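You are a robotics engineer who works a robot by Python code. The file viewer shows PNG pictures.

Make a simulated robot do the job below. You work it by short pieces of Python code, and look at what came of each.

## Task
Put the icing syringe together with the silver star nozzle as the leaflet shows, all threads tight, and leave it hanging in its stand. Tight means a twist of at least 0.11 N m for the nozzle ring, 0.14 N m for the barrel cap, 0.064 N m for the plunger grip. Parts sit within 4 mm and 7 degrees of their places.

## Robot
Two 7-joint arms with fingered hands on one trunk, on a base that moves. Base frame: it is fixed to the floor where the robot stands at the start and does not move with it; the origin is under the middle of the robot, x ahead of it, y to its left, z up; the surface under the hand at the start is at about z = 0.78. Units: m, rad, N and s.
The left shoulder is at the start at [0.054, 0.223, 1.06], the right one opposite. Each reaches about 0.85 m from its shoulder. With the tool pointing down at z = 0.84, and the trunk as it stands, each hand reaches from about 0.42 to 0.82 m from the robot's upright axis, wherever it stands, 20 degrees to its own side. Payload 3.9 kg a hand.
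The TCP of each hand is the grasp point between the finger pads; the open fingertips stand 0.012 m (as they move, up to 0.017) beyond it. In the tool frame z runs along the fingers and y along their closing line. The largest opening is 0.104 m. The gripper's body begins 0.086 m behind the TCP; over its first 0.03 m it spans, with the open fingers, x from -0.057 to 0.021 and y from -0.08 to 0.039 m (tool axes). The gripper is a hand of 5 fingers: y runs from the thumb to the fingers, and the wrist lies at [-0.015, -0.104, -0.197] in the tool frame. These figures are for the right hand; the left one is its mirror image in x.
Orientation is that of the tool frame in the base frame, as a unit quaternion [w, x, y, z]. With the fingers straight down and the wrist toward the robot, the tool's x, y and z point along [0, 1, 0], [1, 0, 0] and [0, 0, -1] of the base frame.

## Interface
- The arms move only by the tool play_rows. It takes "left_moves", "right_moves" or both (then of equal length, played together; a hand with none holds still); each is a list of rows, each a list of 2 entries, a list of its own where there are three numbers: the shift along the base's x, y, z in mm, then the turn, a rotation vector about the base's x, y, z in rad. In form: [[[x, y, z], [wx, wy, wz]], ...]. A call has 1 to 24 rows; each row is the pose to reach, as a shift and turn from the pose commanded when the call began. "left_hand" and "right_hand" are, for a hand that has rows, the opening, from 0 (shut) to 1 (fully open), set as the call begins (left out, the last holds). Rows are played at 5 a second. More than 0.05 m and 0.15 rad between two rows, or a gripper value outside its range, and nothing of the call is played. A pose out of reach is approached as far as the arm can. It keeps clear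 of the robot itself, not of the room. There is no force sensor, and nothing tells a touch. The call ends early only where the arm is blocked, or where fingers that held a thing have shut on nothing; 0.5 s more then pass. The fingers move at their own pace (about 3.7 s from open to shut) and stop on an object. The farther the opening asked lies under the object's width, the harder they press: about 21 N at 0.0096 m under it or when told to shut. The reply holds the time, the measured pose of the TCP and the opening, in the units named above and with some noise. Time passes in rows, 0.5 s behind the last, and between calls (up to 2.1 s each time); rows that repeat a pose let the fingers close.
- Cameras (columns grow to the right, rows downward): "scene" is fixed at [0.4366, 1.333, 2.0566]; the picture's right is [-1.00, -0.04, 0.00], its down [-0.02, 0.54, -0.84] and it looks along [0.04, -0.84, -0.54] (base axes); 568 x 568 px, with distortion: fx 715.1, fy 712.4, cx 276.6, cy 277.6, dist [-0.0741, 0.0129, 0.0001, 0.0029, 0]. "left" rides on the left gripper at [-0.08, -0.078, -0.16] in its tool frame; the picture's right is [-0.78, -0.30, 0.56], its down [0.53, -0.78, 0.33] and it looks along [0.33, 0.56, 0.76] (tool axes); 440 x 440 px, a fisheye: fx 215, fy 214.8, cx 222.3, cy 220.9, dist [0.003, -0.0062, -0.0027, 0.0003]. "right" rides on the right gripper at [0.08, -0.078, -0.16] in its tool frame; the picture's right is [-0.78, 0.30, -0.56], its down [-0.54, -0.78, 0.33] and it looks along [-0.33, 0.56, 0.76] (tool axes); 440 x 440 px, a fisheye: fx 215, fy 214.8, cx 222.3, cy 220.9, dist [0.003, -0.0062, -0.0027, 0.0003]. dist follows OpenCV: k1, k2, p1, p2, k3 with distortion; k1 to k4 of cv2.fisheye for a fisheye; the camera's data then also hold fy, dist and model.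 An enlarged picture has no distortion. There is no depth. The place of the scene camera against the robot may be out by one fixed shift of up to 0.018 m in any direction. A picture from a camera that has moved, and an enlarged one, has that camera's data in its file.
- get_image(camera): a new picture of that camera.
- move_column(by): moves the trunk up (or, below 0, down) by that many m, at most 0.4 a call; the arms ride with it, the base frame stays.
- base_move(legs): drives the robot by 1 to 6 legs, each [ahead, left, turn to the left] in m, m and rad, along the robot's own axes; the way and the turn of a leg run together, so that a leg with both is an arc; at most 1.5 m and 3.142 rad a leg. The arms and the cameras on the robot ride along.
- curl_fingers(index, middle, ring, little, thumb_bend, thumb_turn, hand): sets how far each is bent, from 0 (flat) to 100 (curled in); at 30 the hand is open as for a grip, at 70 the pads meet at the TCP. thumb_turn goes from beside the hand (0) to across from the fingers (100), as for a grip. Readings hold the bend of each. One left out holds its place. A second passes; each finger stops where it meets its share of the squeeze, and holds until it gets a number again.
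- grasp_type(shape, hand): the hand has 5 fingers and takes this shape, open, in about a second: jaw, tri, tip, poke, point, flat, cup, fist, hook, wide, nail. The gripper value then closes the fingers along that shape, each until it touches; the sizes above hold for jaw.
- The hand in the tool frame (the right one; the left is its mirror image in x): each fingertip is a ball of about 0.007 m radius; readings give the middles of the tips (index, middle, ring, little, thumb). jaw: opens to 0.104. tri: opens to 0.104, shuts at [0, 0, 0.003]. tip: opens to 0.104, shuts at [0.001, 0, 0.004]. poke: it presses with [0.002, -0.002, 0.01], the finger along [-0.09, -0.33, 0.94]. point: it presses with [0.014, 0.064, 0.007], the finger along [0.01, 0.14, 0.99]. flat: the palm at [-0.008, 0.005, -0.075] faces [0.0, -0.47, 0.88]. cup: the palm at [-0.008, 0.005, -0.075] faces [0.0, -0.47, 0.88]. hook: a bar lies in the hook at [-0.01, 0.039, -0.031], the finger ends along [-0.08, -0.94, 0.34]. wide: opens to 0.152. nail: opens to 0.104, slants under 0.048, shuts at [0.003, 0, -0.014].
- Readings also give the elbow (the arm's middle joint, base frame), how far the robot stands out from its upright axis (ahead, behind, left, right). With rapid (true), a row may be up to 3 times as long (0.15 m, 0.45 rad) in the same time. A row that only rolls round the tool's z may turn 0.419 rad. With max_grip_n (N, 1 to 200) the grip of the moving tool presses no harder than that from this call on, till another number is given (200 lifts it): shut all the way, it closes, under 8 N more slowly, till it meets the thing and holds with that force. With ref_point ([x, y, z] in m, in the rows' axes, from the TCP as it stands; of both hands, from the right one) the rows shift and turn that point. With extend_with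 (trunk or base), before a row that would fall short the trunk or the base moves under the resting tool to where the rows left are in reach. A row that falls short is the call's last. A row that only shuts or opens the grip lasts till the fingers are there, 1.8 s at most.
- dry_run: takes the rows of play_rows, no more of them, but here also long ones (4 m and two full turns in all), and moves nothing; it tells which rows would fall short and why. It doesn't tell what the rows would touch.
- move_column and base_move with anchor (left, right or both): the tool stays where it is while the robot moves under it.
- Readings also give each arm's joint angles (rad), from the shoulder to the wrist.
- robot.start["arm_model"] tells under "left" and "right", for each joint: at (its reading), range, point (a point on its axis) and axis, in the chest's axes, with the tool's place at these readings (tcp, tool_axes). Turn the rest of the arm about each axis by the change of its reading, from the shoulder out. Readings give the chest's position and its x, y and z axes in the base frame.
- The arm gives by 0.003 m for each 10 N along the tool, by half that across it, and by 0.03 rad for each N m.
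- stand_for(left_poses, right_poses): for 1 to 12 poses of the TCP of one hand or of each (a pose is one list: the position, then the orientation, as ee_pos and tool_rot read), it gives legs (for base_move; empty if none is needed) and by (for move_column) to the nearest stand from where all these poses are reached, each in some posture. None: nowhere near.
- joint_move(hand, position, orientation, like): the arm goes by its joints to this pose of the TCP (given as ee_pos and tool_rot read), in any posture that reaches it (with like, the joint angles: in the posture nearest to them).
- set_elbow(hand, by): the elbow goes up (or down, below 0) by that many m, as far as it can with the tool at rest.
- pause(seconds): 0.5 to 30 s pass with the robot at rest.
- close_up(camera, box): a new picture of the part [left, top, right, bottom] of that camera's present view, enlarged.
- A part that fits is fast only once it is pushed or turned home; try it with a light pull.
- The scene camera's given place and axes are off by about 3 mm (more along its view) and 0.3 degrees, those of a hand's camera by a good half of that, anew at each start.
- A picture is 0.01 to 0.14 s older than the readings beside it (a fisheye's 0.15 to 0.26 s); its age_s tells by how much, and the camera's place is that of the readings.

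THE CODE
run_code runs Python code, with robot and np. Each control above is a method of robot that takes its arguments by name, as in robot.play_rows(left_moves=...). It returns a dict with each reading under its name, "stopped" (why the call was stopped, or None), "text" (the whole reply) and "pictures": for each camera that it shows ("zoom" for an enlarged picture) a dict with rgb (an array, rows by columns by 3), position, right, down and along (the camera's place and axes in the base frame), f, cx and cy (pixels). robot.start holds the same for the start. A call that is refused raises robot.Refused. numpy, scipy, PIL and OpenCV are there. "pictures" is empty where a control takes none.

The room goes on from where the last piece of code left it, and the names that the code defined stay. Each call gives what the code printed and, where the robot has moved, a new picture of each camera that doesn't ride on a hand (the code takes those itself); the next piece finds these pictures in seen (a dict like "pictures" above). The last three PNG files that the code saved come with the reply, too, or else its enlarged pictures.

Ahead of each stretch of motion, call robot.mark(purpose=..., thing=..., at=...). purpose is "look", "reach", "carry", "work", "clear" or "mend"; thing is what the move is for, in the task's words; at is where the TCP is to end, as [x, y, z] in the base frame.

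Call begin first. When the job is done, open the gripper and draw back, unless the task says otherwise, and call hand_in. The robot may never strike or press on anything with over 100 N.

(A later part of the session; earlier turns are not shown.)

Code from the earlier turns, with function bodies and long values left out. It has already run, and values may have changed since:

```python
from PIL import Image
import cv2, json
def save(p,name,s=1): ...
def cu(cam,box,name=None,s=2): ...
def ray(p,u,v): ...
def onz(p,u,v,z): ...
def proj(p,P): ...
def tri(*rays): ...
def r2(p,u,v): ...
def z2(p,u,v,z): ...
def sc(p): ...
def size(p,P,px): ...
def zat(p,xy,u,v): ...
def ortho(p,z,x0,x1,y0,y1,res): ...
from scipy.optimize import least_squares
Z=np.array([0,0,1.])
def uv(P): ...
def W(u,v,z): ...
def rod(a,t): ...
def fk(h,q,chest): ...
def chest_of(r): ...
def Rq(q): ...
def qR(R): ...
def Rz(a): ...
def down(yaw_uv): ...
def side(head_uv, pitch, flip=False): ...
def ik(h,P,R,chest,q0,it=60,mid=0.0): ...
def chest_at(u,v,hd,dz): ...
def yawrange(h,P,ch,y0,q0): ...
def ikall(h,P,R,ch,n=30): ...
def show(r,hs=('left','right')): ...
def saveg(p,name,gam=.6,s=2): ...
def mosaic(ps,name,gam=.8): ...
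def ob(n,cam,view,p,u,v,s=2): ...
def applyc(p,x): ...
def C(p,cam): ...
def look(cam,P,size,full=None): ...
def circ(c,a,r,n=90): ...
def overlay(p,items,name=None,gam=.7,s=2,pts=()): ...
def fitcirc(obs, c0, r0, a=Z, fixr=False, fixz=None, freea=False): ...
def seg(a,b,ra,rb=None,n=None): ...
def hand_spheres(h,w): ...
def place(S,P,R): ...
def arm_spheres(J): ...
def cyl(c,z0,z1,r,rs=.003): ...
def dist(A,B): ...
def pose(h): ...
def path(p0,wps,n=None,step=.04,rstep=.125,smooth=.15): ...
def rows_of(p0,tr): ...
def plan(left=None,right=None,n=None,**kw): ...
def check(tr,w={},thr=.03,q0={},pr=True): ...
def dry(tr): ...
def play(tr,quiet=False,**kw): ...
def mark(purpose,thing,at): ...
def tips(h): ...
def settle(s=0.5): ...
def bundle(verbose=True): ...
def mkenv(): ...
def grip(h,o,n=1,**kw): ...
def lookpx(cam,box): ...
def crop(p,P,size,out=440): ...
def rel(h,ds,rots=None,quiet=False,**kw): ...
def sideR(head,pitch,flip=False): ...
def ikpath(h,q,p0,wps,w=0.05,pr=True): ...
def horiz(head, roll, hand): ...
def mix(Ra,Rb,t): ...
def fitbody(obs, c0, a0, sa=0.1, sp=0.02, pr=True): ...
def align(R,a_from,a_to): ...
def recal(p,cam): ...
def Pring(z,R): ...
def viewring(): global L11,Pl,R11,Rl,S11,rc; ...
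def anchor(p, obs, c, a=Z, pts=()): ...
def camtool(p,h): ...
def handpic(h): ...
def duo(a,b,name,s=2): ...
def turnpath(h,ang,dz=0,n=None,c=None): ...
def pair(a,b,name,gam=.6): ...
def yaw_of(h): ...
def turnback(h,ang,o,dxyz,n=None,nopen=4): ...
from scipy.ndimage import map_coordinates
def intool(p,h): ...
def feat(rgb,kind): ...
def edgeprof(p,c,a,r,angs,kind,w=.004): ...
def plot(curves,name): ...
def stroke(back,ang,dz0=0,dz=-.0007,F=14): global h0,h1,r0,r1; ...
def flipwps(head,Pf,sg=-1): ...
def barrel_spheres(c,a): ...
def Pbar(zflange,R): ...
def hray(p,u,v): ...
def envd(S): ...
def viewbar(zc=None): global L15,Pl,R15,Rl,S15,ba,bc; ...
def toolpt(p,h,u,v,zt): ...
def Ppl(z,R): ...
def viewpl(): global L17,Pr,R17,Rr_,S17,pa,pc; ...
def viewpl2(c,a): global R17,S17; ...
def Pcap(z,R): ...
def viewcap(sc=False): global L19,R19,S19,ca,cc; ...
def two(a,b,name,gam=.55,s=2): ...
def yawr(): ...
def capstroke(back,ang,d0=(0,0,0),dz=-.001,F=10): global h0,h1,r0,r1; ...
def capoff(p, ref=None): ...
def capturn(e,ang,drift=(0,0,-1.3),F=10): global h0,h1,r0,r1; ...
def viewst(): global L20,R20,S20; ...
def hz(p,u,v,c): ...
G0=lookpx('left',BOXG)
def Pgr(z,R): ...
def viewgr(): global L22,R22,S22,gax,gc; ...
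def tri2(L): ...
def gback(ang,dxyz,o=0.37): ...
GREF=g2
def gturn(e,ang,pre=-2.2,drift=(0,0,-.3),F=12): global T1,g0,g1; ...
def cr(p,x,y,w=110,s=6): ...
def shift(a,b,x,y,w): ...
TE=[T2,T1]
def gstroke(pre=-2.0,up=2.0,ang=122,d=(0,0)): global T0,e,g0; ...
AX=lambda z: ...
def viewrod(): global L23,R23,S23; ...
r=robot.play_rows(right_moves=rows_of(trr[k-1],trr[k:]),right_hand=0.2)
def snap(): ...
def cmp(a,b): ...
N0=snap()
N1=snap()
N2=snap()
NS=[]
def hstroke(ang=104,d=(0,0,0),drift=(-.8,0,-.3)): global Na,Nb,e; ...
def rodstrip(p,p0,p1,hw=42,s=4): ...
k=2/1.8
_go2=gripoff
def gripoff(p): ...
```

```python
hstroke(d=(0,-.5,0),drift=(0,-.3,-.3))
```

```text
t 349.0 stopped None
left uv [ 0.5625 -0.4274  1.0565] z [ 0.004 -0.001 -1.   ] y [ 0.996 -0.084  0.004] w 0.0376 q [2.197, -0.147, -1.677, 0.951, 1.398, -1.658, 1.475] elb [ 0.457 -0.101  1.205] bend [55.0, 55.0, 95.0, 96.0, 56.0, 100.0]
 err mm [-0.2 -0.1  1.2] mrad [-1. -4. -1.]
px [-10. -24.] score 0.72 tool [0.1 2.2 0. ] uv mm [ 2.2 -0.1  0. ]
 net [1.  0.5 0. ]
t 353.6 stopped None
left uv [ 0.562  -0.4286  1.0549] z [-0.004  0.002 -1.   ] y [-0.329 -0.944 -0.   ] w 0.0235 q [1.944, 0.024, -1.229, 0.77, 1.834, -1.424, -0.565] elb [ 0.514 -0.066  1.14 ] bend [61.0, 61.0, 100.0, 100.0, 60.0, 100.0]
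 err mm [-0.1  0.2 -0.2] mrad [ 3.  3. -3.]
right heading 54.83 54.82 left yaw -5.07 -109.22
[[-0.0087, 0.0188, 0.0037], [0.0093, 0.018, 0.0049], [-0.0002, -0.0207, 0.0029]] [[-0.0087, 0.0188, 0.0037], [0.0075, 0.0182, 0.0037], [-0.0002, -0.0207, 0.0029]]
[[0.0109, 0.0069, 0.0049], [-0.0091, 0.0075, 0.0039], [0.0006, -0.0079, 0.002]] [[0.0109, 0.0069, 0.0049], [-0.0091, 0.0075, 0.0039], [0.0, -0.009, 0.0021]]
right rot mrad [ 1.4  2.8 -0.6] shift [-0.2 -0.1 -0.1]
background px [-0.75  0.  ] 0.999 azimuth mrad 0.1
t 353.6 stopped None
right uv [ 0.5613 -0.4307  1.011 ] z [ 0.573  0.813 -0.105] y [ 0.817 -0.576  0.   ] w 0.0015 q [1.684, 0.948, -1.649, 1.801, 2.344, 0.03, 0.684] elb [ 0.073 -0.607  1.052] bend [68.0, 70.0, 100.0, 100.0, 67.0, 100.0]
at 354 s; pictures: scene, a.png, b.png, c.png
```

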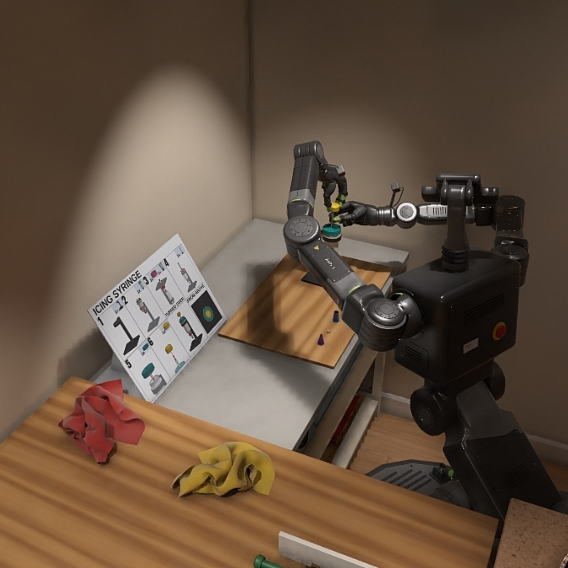

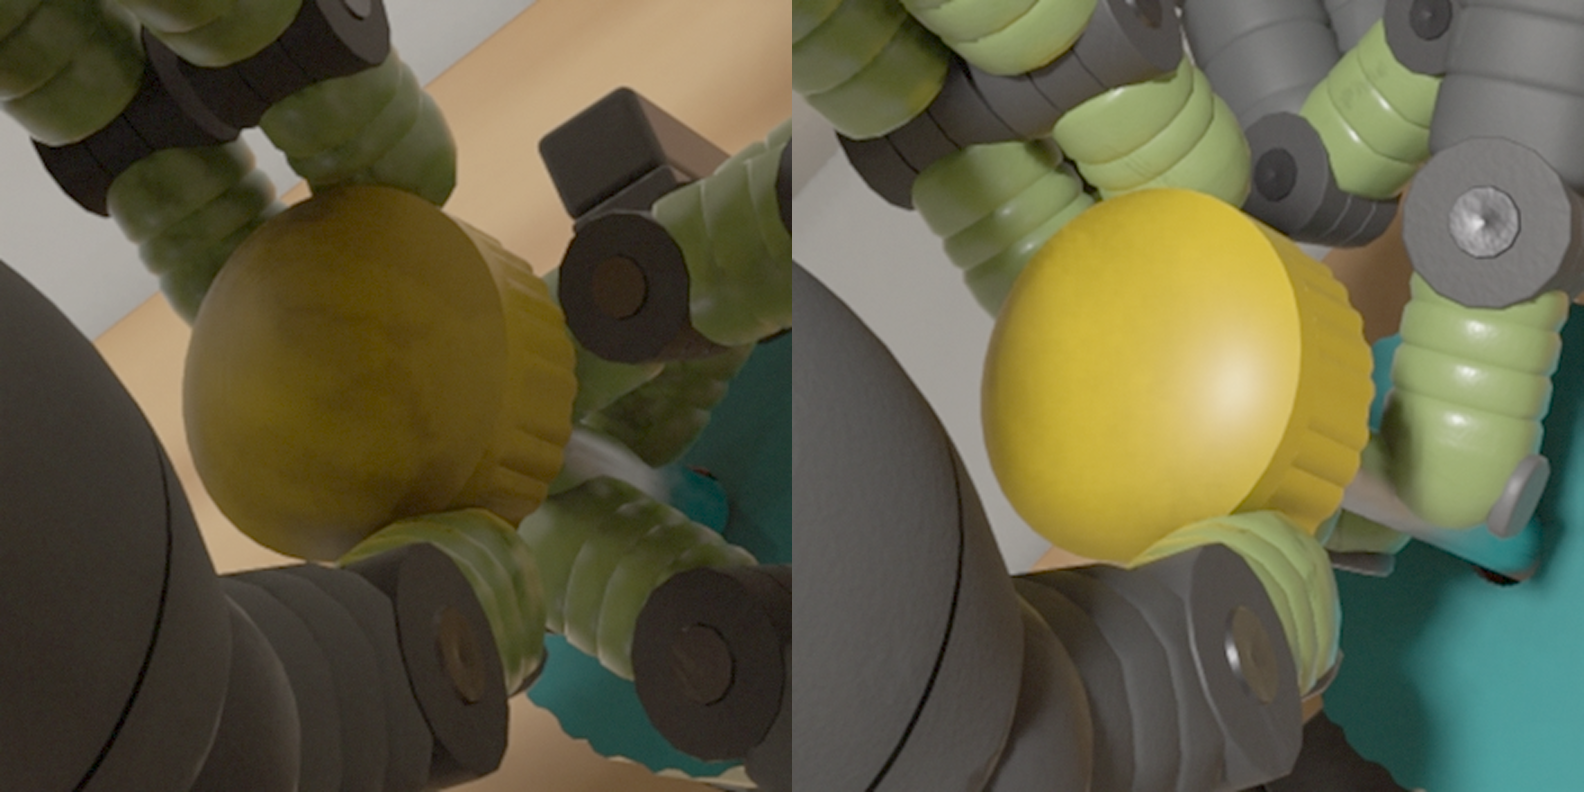

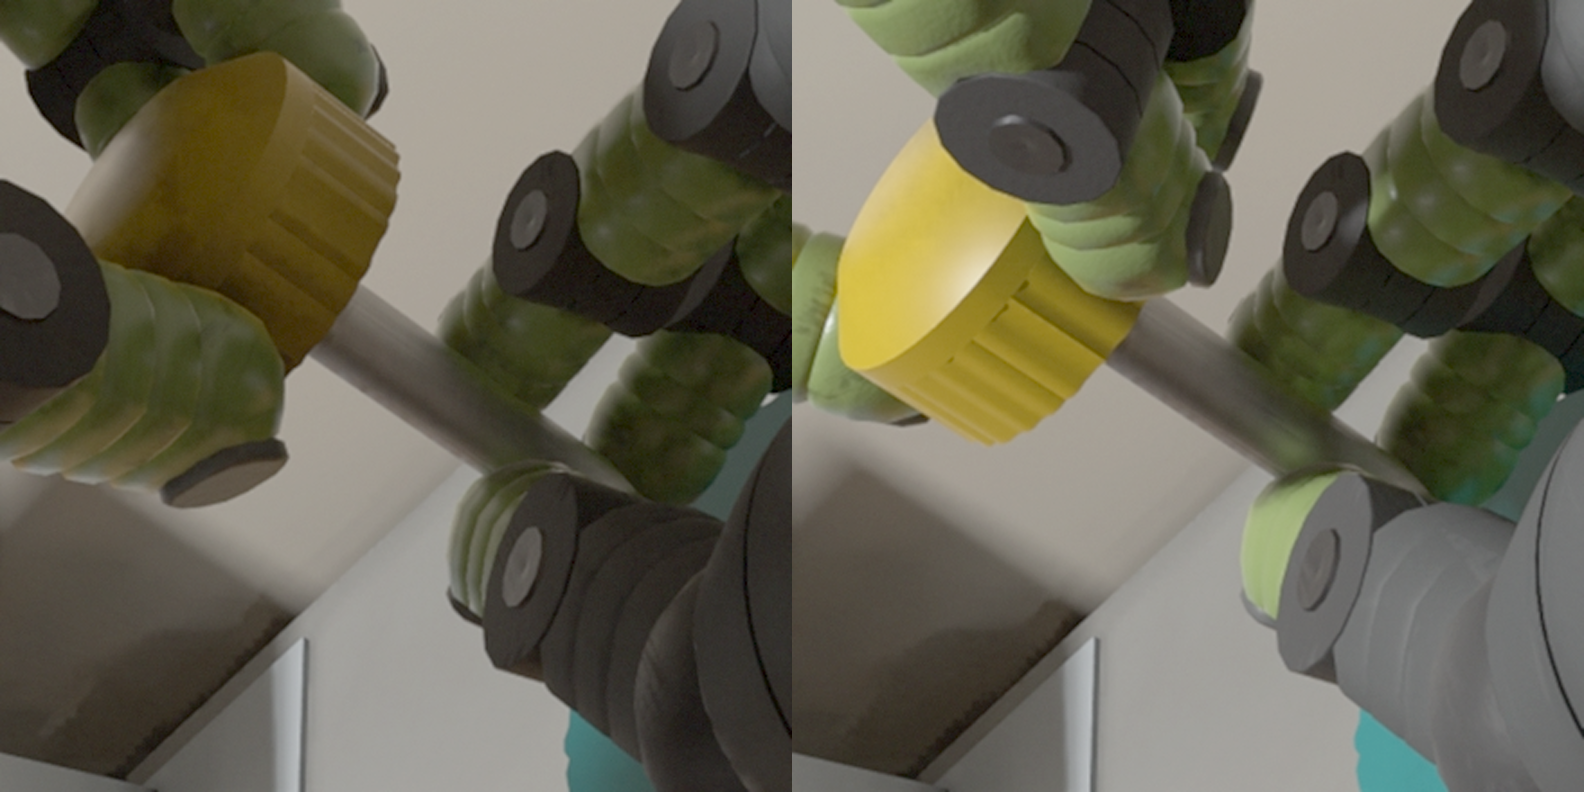

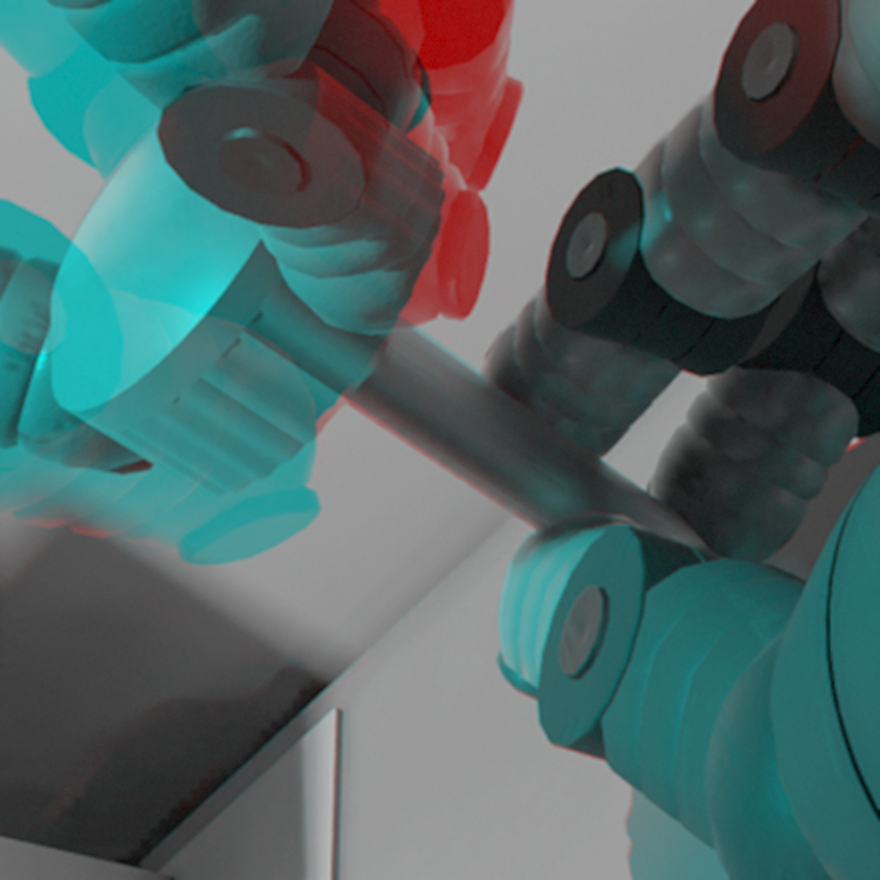

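```python
hstroke(d=(0,.3,0),drift=(0,-.3,-.3))
```

```text
t 357.0 stopped None
left uv [ 0.5623 -0.4281  1.0559] z [ 0.  0. -1.] y [ 0.996 -0.084  0.   ] w 0.0381 q [2.173, -0.147, -1.632, 0.942, 1.354, -1.682, 1.463] elb [ 0.46  -0.103  1.198] bend [55.0, 55.0, 95.0, 96.0, 55.0, 100.0]
 err mm [0.4 0.2 1. ] mrad [-0. -0.  7.]
px [ -8. -10.] score 0.76 tool [0.4 1.1 0. ] uv mm [1.1 0.3 0. ]
 net [-0.   0.9  0. ]
t 361.7 stopped None
left uv [ 0.5631 -0.428   1.0554] z [ 0.    -0.004 -1.   ] y [-0.323 -0.946  0.004] w 0.0211 q [1.932, 0.028, -1.199, 0.785, 1.799, -1.429, -0.552] elb [ 0.512 -0.064  1.137] bend [62.0, 62.0, 100.0, 100.0, 60.0, 100.0]
 err mm [-0.1 -0.4  1.6] mrad [-2.  1.  2.]
right heading 54.82 54.74 left yaw -4.97 -108.86
[[-0.0093, 0.0155, 0.0039], [0.0089, 0.0175, 0.0039], [0.0004, -0.0207, 0.0039]] [[-0.0094, 0.0165, 0.0051], [0.0089, 0.0175, 0.0039], [0.0004, -0.0207, 0.0039]]
[[0.0084, 0.0067, 0.0038], [-0.0091, 0.0075, 0.0039], [0.0004, -0.0098, 0.0018]] [[0.0116, 0.0062, 0.0046], [-0.0079, 0.0057, 0.003], [0.0012, -0.0107, 0.0021]]
right rot mrad [ 1.   0.8 -1.4] shift [-0.1 -0.7 -0.3]
background px [-3.    6.25] 0.999 azimuth mrad 3.0
t 361.7 stopped None
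right uv [ 0.5616 -0.4309  1.0107] z [ 0.574  0.812 -0.104] y [ 0.816 -0.577 -0.001] w 0.0005 q [1.686, 0.948, -1.651, 1.799, 2.346, 0.03, 0.686] elb [ 0.069 -0.607  1.052] bend [68.0, 70.0, 100.0, 100.0, 67.0, 100.0]
at 362 s; pictures: scene, a.png, b.png, c.png
```

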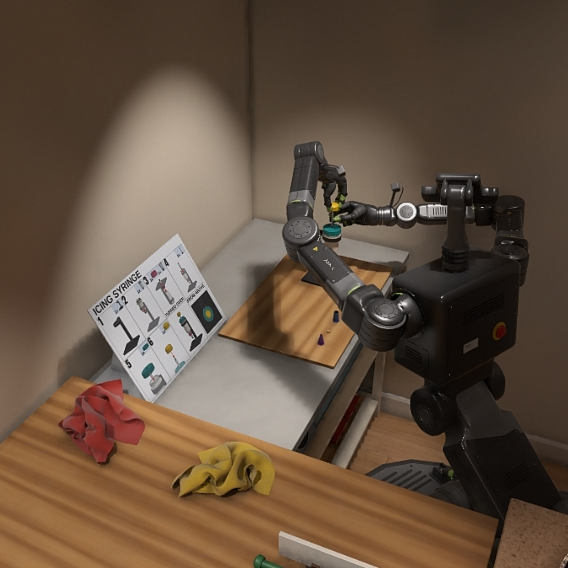

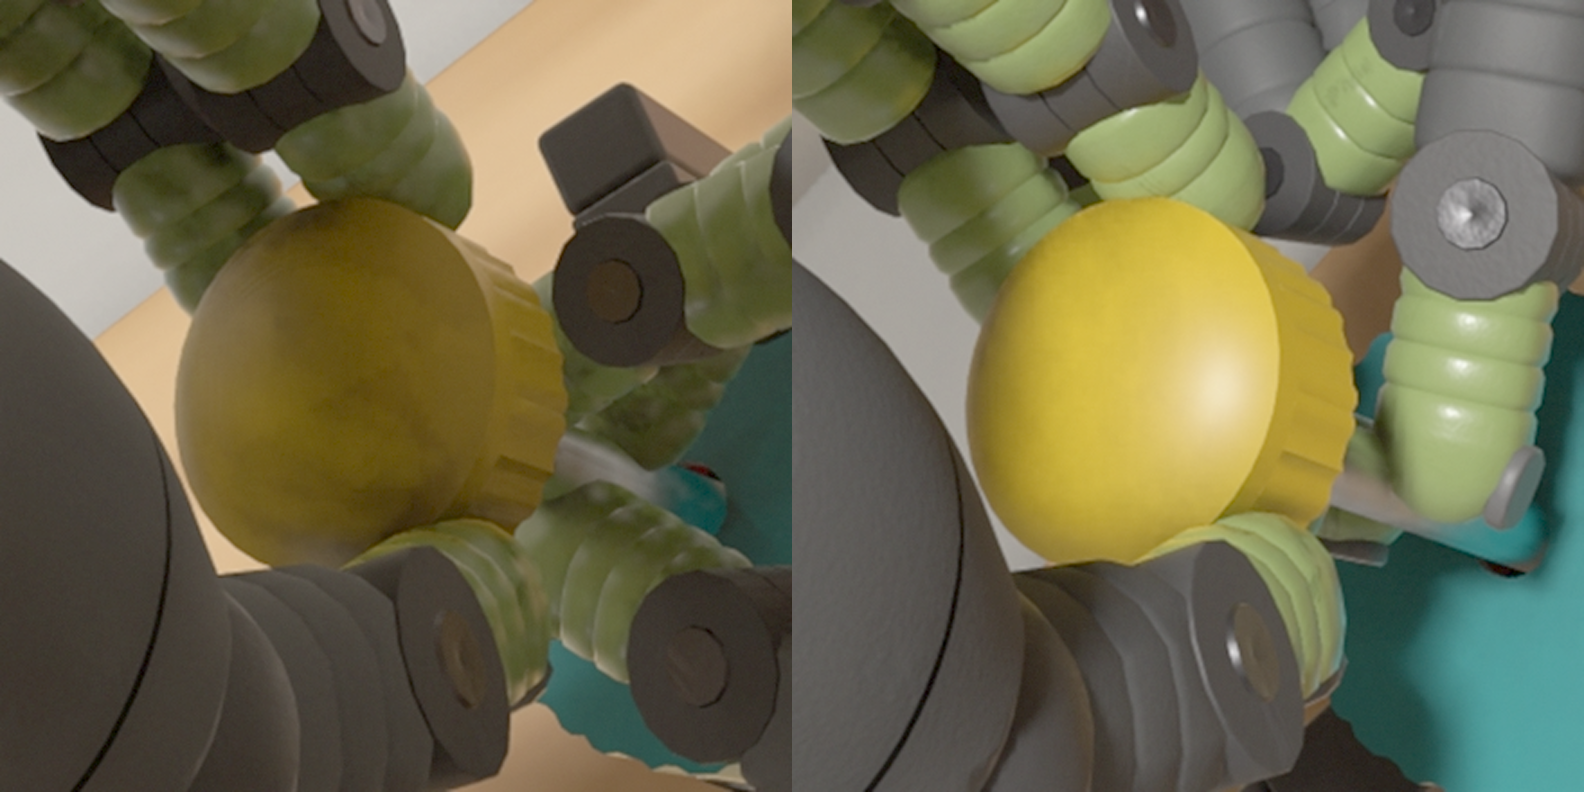

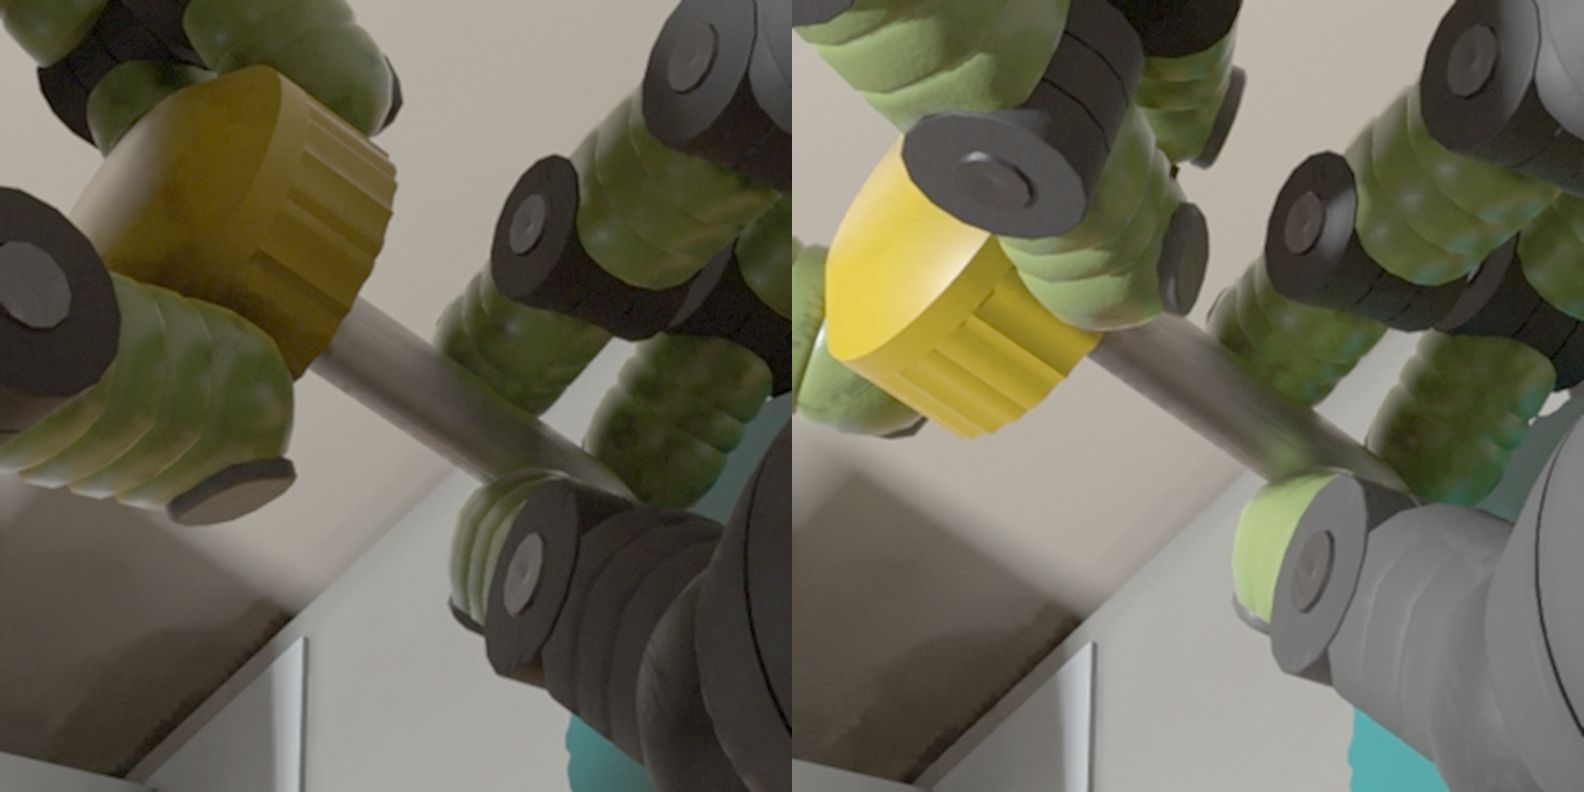

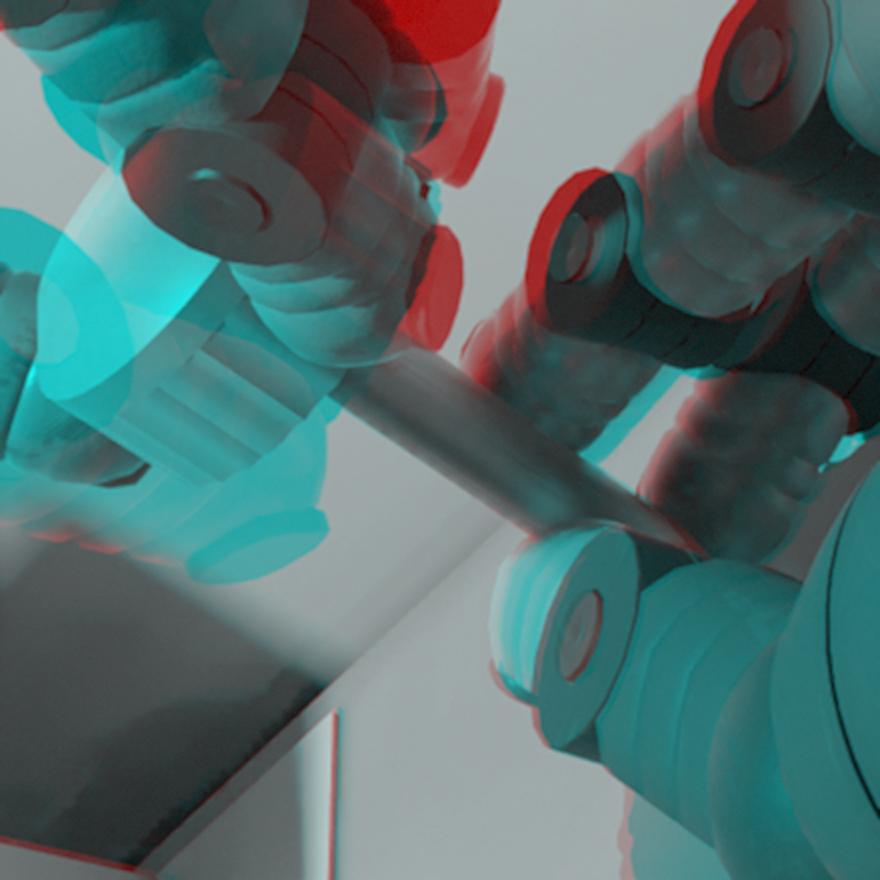

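```python
def gfit(p):
    q=intool(p,'left'); rgb=np.log(cv2.GaussianBlur(p['rgb'].astype(np.float32),(0,0),1.0)+6); F=np.dstack([rgb[...,0]-rgb[...,2],2*(rgb[...,0]-rgb[...,1]),.5*rgb[...,1]])
    import io,contextlib
    with contextlib.redirect_stdout(io.StringIO()): e=_go2(p)
    c=np.array([0,-.0003,-.002])+pose('left')[1].T@W(*e)*1e-3
    def prof(c,A,r,w=.0012):
        rs=np.linspace(r-w,r+w,81); o=[]
        for t in np.radians(A):
            Q=proj(q,c+np.outer(rs,[np.cos(t),np.sin(t),0])); v=np.stack([map_coordinates(F[...,k],[Q[:,1],Q[:,0]],order=3) for k in range(3)],1); g=np.linalg.norm(np.gradient(v,axis=0),axis=1)**4; o.append((rs*g).sum()/g.sum())
        return np.array(o)
    for it in range(2):
        A=np.arange(-45,130,4); r=prof(c,A,.0162); M=np.c_[np.cos(np.radians(A)),np.sin(np.radians(A))]; x=least_squares(lambda x:(M@x-(r-.0162)*1e3),[0,0],loss='soft_l1',f_scale=.05).x; c=c+np.r_[x*1e-3,0]
    A=np.arange(165,275,.75); r=prof(c+Z*.0135,A,.016); r=r-np.polyval(np.polyfit(A,r,3),A)
    ph={n:(r*np.exp(1j*n*np.radians(A))).mean() for n in (26,28,30,32,34,36)}
    return c,r,ph
res=[(gfit(a['g']),gfit(b['g'])) for a,b in [(N0,N1),(N1,N2)]+NS]
print({n:round(np.mean([abs(x[2][n]) for pr_ in res for x in pr_])*1e6) for n in (26,28,30,32,34,36)})
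for a,b in res: print('centre shift',((b[0]-a[0])*1e3).round(2),'knurl deg %.2f'%np.degrees(np.angle(b[2][30]/a[2][30])/30),'amp',round(abs(a[2][30])*1e6),round(abs(b[2][30])*1e6))
plot([res[-1][0][1],res[-1][1][1]],'a.png'); duo(Na['g'],Nb['g'],'b.png')
```

```text
{26: 33, 28: 32, 30: 70, 32: 52, 34: 33, 36: 37}
centre shift [-0.28 -0.01  0.  ] knurl deg 1.46 amp 89 76
centre shift [0.11 0.33 0.  ] knurl deg -1.56 amp 76 91
centre shift [-0.2   0.19  0.  ] knurl deg -2.08 amp 47 31
centre shift [ 0.3  -0.26  0.  ] knurl deg 1.36 amp 76 109
centre shift [-0.62 -0.83 -0.  ] knurl deg -0.11 amp 92 70
centre shift [-0.   -0.11  0.  ] knurl deg 0.10 amp 62 28
at 362 s; pictures: a.png, b.png
```

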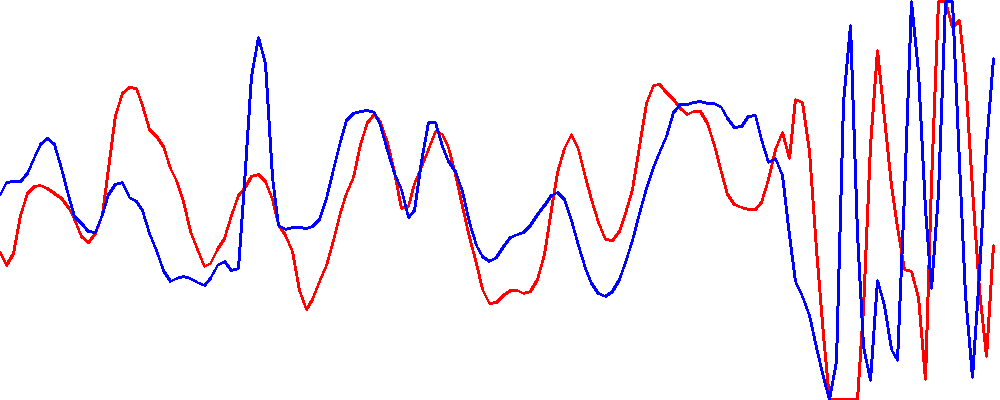

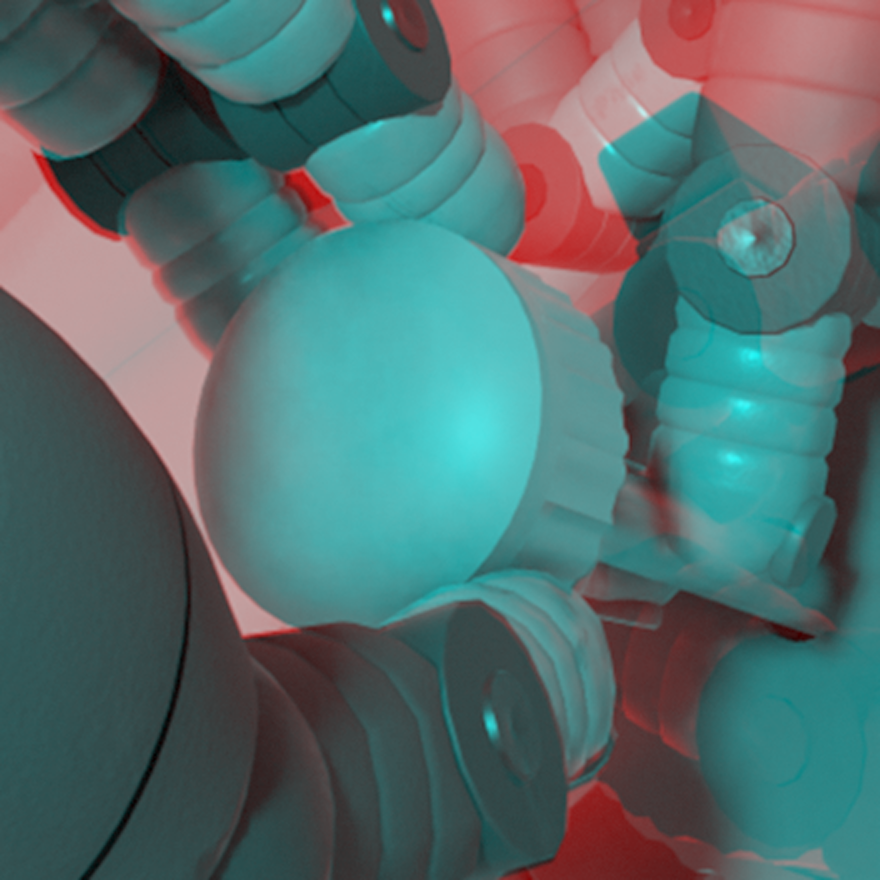

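```python
hstroke(d=(0,0,0),drift=(0,-.3,-.6))
```

```text
t 365.0 stopped None
left uv [ 0.5619 -0.4276  1.0562] z [-0.004  0.001 -1.   ] y [ 0.996 -0.088 -0.004] w 0.0385 q [2.183, -0.147, -1.648, 0.942, 1.377, -1.674, 1.464] elb [ 0.463 -0.102  1.203] bend [55.0, 55.0, 95.0, 96.0, 56.0, 100.0]
 err mm [-1.2  0.4  0.8] mrad [ 1.  4. -4.]
px [-28.  -6.] score 0.70 tool [2.1 1.7 0. ] uv mm [ 1.9  1.9 -0. ]
 net [ 0.7  2.6 -0. ]
t 369.0 stopped None
left uv [ 0.5637 -0.4268  1.0544] z [ 0.002  0.002 -1.   ] y [-0.325 -0.946 -0.003] w 0.0231 q [1.939, 0.033, -1.227, 0.789, 1.826, -1.422, -0.553] elb [ 0.515 -0.066  1.138] bend [62.0, 62.0, 100.0, 100.0, 60.0, 100.0]
 err mm [ 1.   0.3 -0.6] mrad [-1. -2. -1.]
right heading 54.82 54.82 left yaw -4.91 -108.96
[[-0.0095, 0.0165, 0.0047], [0.0092, 0.0189, 0.0032], [0.0003, -0.0211, 0.003]] [[-0.0099, 0.0162, 0.0034], [0.0092, 0.0182, 0.0035], [0.0003, -0.0211, 0.003]]
[[0.0073, 0.006, 0.0052], [-0.0079, 0.0057, 0.003], [-0.0014, -0.0094, 0.002]] [[0.0103, 0.007, 0.0057], [-0.0082, 0.0072, 0.0041], [0.0004, -0.0105, 0.0026]]
right rot mrad [0. 0. 0.] shift [ 0.4 -0.1  0. ]
background px [-4.   2.5] 0.999 azimuth mrad 1.6
t 369.0 stopped None
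right uv [ 0.5631 -0.4306  1.0106] z [ 0.573  0.813 -0.105] y [ 0.817 -0.576  0.   ] w 0.0013 q [1.684, 0.946, -1.653, 1.801, 2.344, 0.031, 0.686] elb [ 0.072 -0.607  1.054] bend [68.0, 70.0, 100.0, 100.0, 67.0, 100.0]
at 369 s; pictures: scene, a.png, b.png, c.png
```

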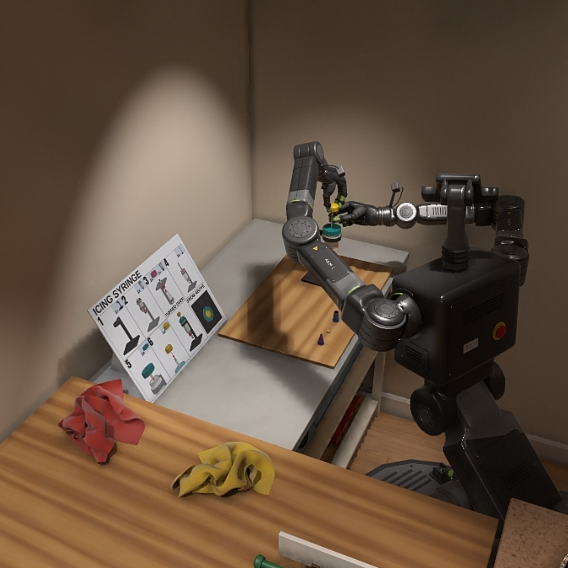

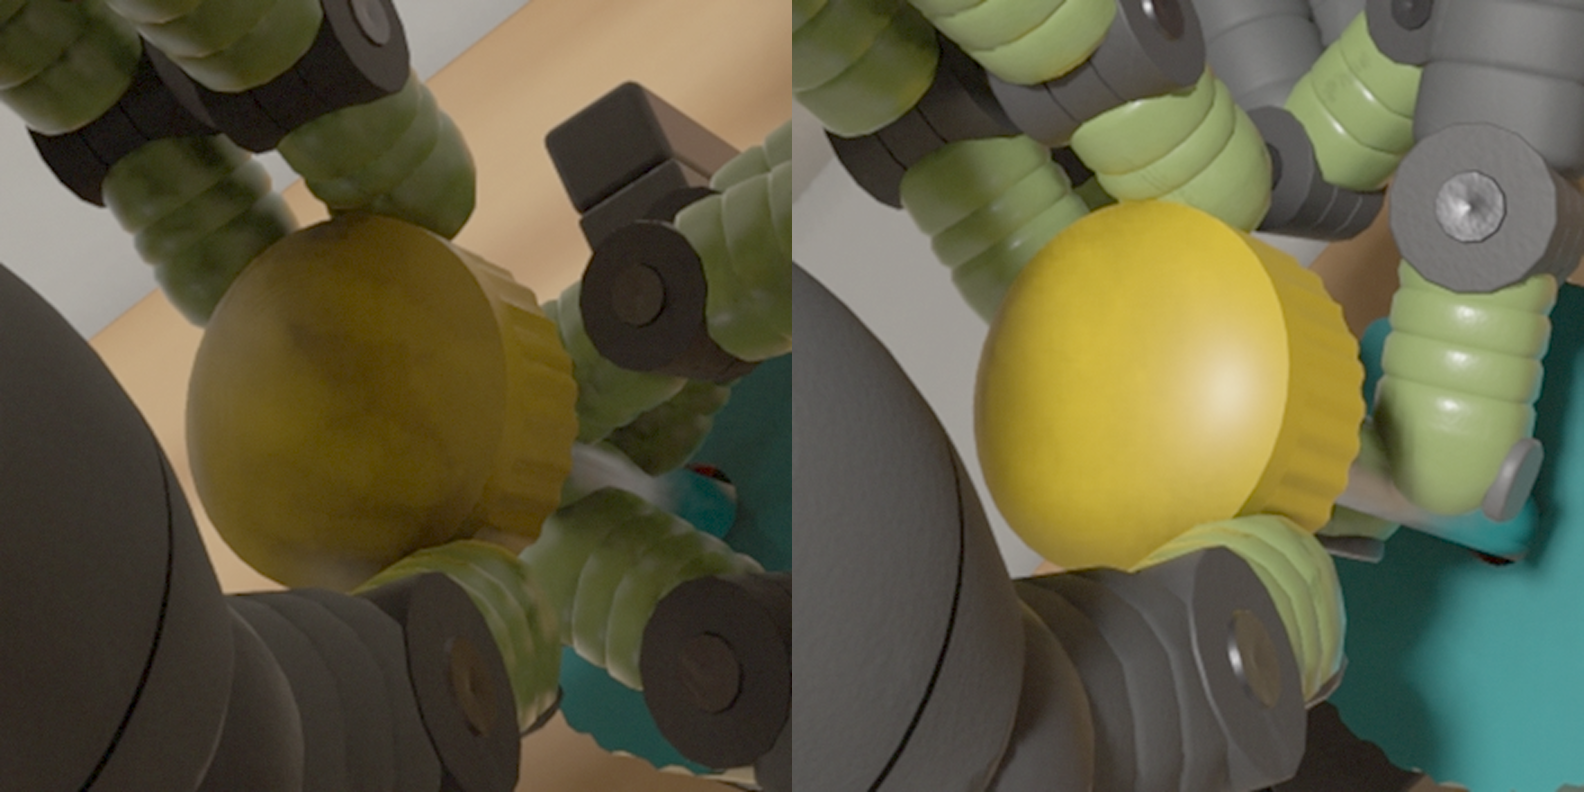

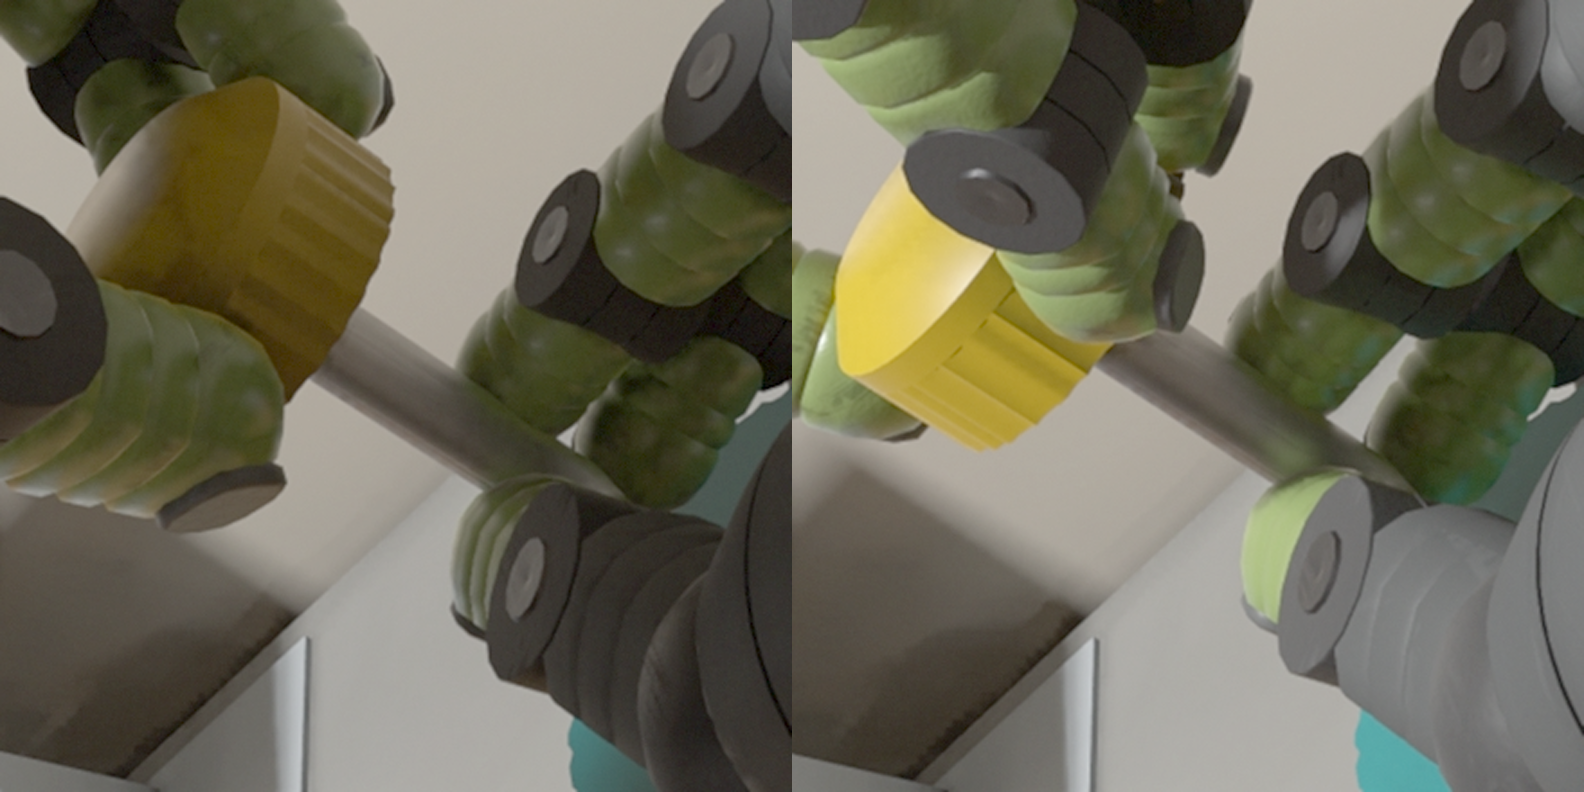

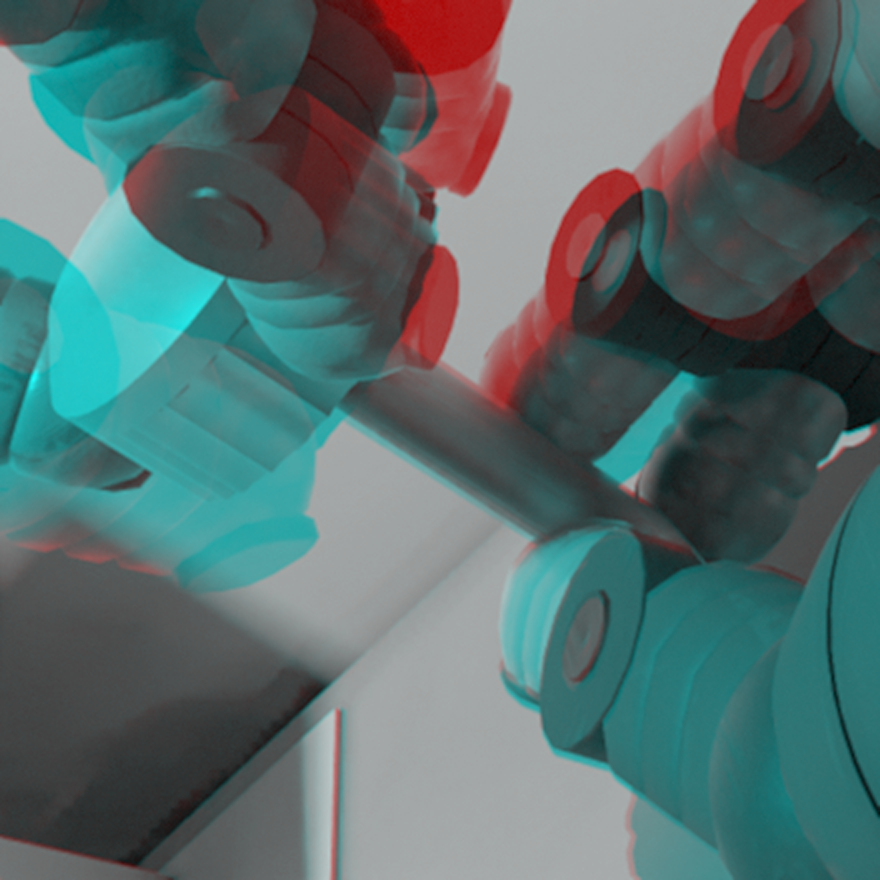

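```python
print(list(r.keys())); print({k:(v['rgb'].shape,v.get('age_s')) for k,v in r['pictures'].items()}); print(r['text'][:1500])
```

```text
['stopped', 'text', 't', 'left_ee_pos', 'left_tool_rot', 'left_grip_width', 'left_shape', 'left_bend', 'left_fingertips', 'left_joint angles', 'left_elbow', 'right_ee_pos', 'right_tool_rot', 'right_grip_width', 'right_shape', 'right_bend', 'right_fingertips', 'right_joint angles', 'right_elbow', "right joints allow a turn about the tool's z of", 'trunk travel left (down, up)', 'robot x, y, heading', 'stands out', 'chest position', 'chest axes', 'pictures']
{}
t: 321.4
left_ee_pos: [0.3629, -0.607, 1.0575]
left_tool_rot: [-0.004, 0.972, 0.236, 0.003]
left_grip_width: 0.0212
left_shape: tri
left_bend: [61.0, 62.0, 100.0, 100.0, 61.0, 100.0]
left_fingertips: [[-0.0089, 0.0177, 0.0036], [0.0092, 0.0178, 0.0041], [0.0253, -0.005, -0.0652], [0.0372, -0.0058, -0.0699], [0.0013, -0.0198, 0.0029]]
left_joint angles: [2.149, 0.056, -1.59, 1.155, 1.44, -1.367, 0.953]
left_elbow: [0.4488, -0.2344, 1.1983]
right_ee_pos: [0.3621, -0.6101, 1.0106]
right_tool_rot: [-0.189, 0.712, 0.21, 0.643]
right_grip_width: 0.0219
right_shape: tri
right_bend: [62.0, 62.0, 95.0, 96.0, 61.0, 100.0]
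right_fingertips: [[0.0091, 0.0167, 0.004], [-0.0086, 0.0182, 0.0047], [-0.0251, -0.0083, -0.0551], [-0.036, -0.0089, -0.0617], [-0.0002, -0.0182, 0.0029]]
right_joint angles: [1.667, 0.939, -1.635, 1.791, 2.34, 0.026, 0.681]
right_elbow: [-0.1612, -0.59, 1.0503]
right joints allow a turn about the tool's z of: [2.793, -2.443]
trunk travel left (down, up): [-0.184, 0.207]
robot x, y, heading: [0.053, -0.0883, -0.916]
stands out: [0.656, 0.419, 0.285, 0.546]
chest position: [0.064, -0.1051, 1.0667]
chest axes: [[0.6054, -0.7809, -0.1539], [0.7905, 0.6125, 0.0016], [0.093, -0.1226, 0.9881]]
at 369 s; pictures: none, as the robot has not moved
```

```python
def thumbdrag(a,b):
    d,m=shift(a,b,520,740,60); x=np.linalg.solve(np.array([[.78,-.30],[-.53,-.78]]),d/12.4); print('thumb px',d,m,'drag mm %.2f close %.2f'%tuple(x))
for a,b in NS: thumbdrag(a['g'],b['g'])
hstroke(d=(-.3,0,0),drift=(0,-.3,-.4)); thumbdrag(Na['g'],Nb['g'])
```

```text
thumb px [  8.   -19.75] 0.271 drag mm 1.28 close 1.17
thumb px [  0.25 -20.  ] 0.046 drag mm 0.65 close 1.63
thumb px [  1.5 -20. ] 0.108 drag mm 0.75 close 1.56
thumb px [  9.5  -17.25] 0.141 drag mm 1.32 close 0.88
thumb px [  5.25 -20.  ] 0.263 drag mm 1.06 close 1.35
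t 372.4 stopped None
left uv [ 0.5623 -0.4264  1.0549] z [-0.001 -0.004 -1.   ] y [ 0.996 -0.088 -0.   ] w 0.0389 q [2.182, -0.14, -1.651, 0.956, 1.374, -1.67, 1.471] elb [ 0.459 -0.098  1.202] bend [55.0, 55.0, 95.0, 96.0, 55.0, 100.0]
 err mm [-1.1  0.4  0.5] mrad [-4.  1. -2.]
px [-16. -10.] score 0.75 tool [1.  1.4 0. ] uv mm [ 1.5  0.9 -0. ]
 net [ 0.4  1.5 -0. ]
t 376.3 stopped None
left uv [ 0.5641 -0.4248  1.0525] z [-0.002 -0.002 -1.   ] y [-0.323 -0.946  0.003] w 0.0227 q [1.929, 0.042, -1.218, 0.798, 1.819, -1.422, -0.557] elb [ 0.516 -0.063  1.134] bend [62.0, 63.0, 100.0, 100.0, 59.0, 100.0]
 err mm [ 1.2  1.4 -0.1] mrad [-2.  2.  1.]
right heading 54.81 54.57 left yaw -4.91 -108.86
[[-0.0092, 0.0187, 0.0035], [0.009, 0.0183, 0.0038], [0.0, -0.0194, 0.0037]] [[-0.0083, 0.0173, 0.0036], [0.007, 0.0178, 0.0038], [-0.0001, -0.0215, 0.0028]]
[[0.0103, 0.007, 0.0057], [-0.0082, 0.0072, 0.0041], [0.0007, -0.0101, 0.0017]] [[0.0081, 0.0039, 0.005], [-0.0086, 0.004, 0.0024], [0.0007, -0.005, 0.0012]]
right rot mrad [ 2.3  3.5 -4.7] shift [-1.1 -3.4  1.3]
background px [-5.  13.5] 0.999 azimuth mrad 6.1
t 376.3 stopped None
right uv [ 0.5616 -0.4343  1.0122] z [ 0.577  0.811 -0.102] y [ 0.815 -0.58  -0.003] w 0.0018 q [1.67, 0.953, -1.634, 1.798, 2.339, 0.024, 0.684] elb [ 0.068 -0.611  1.05 ] bend [70.0, 71.0, 100.0, 100.0, 68.0, 100.0]
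thumb px [  6.5 -19.5] 0.117 drag mm 1.15 close 1.24
at 376 s; pictures: scene, a.png, b.png, c.png
```

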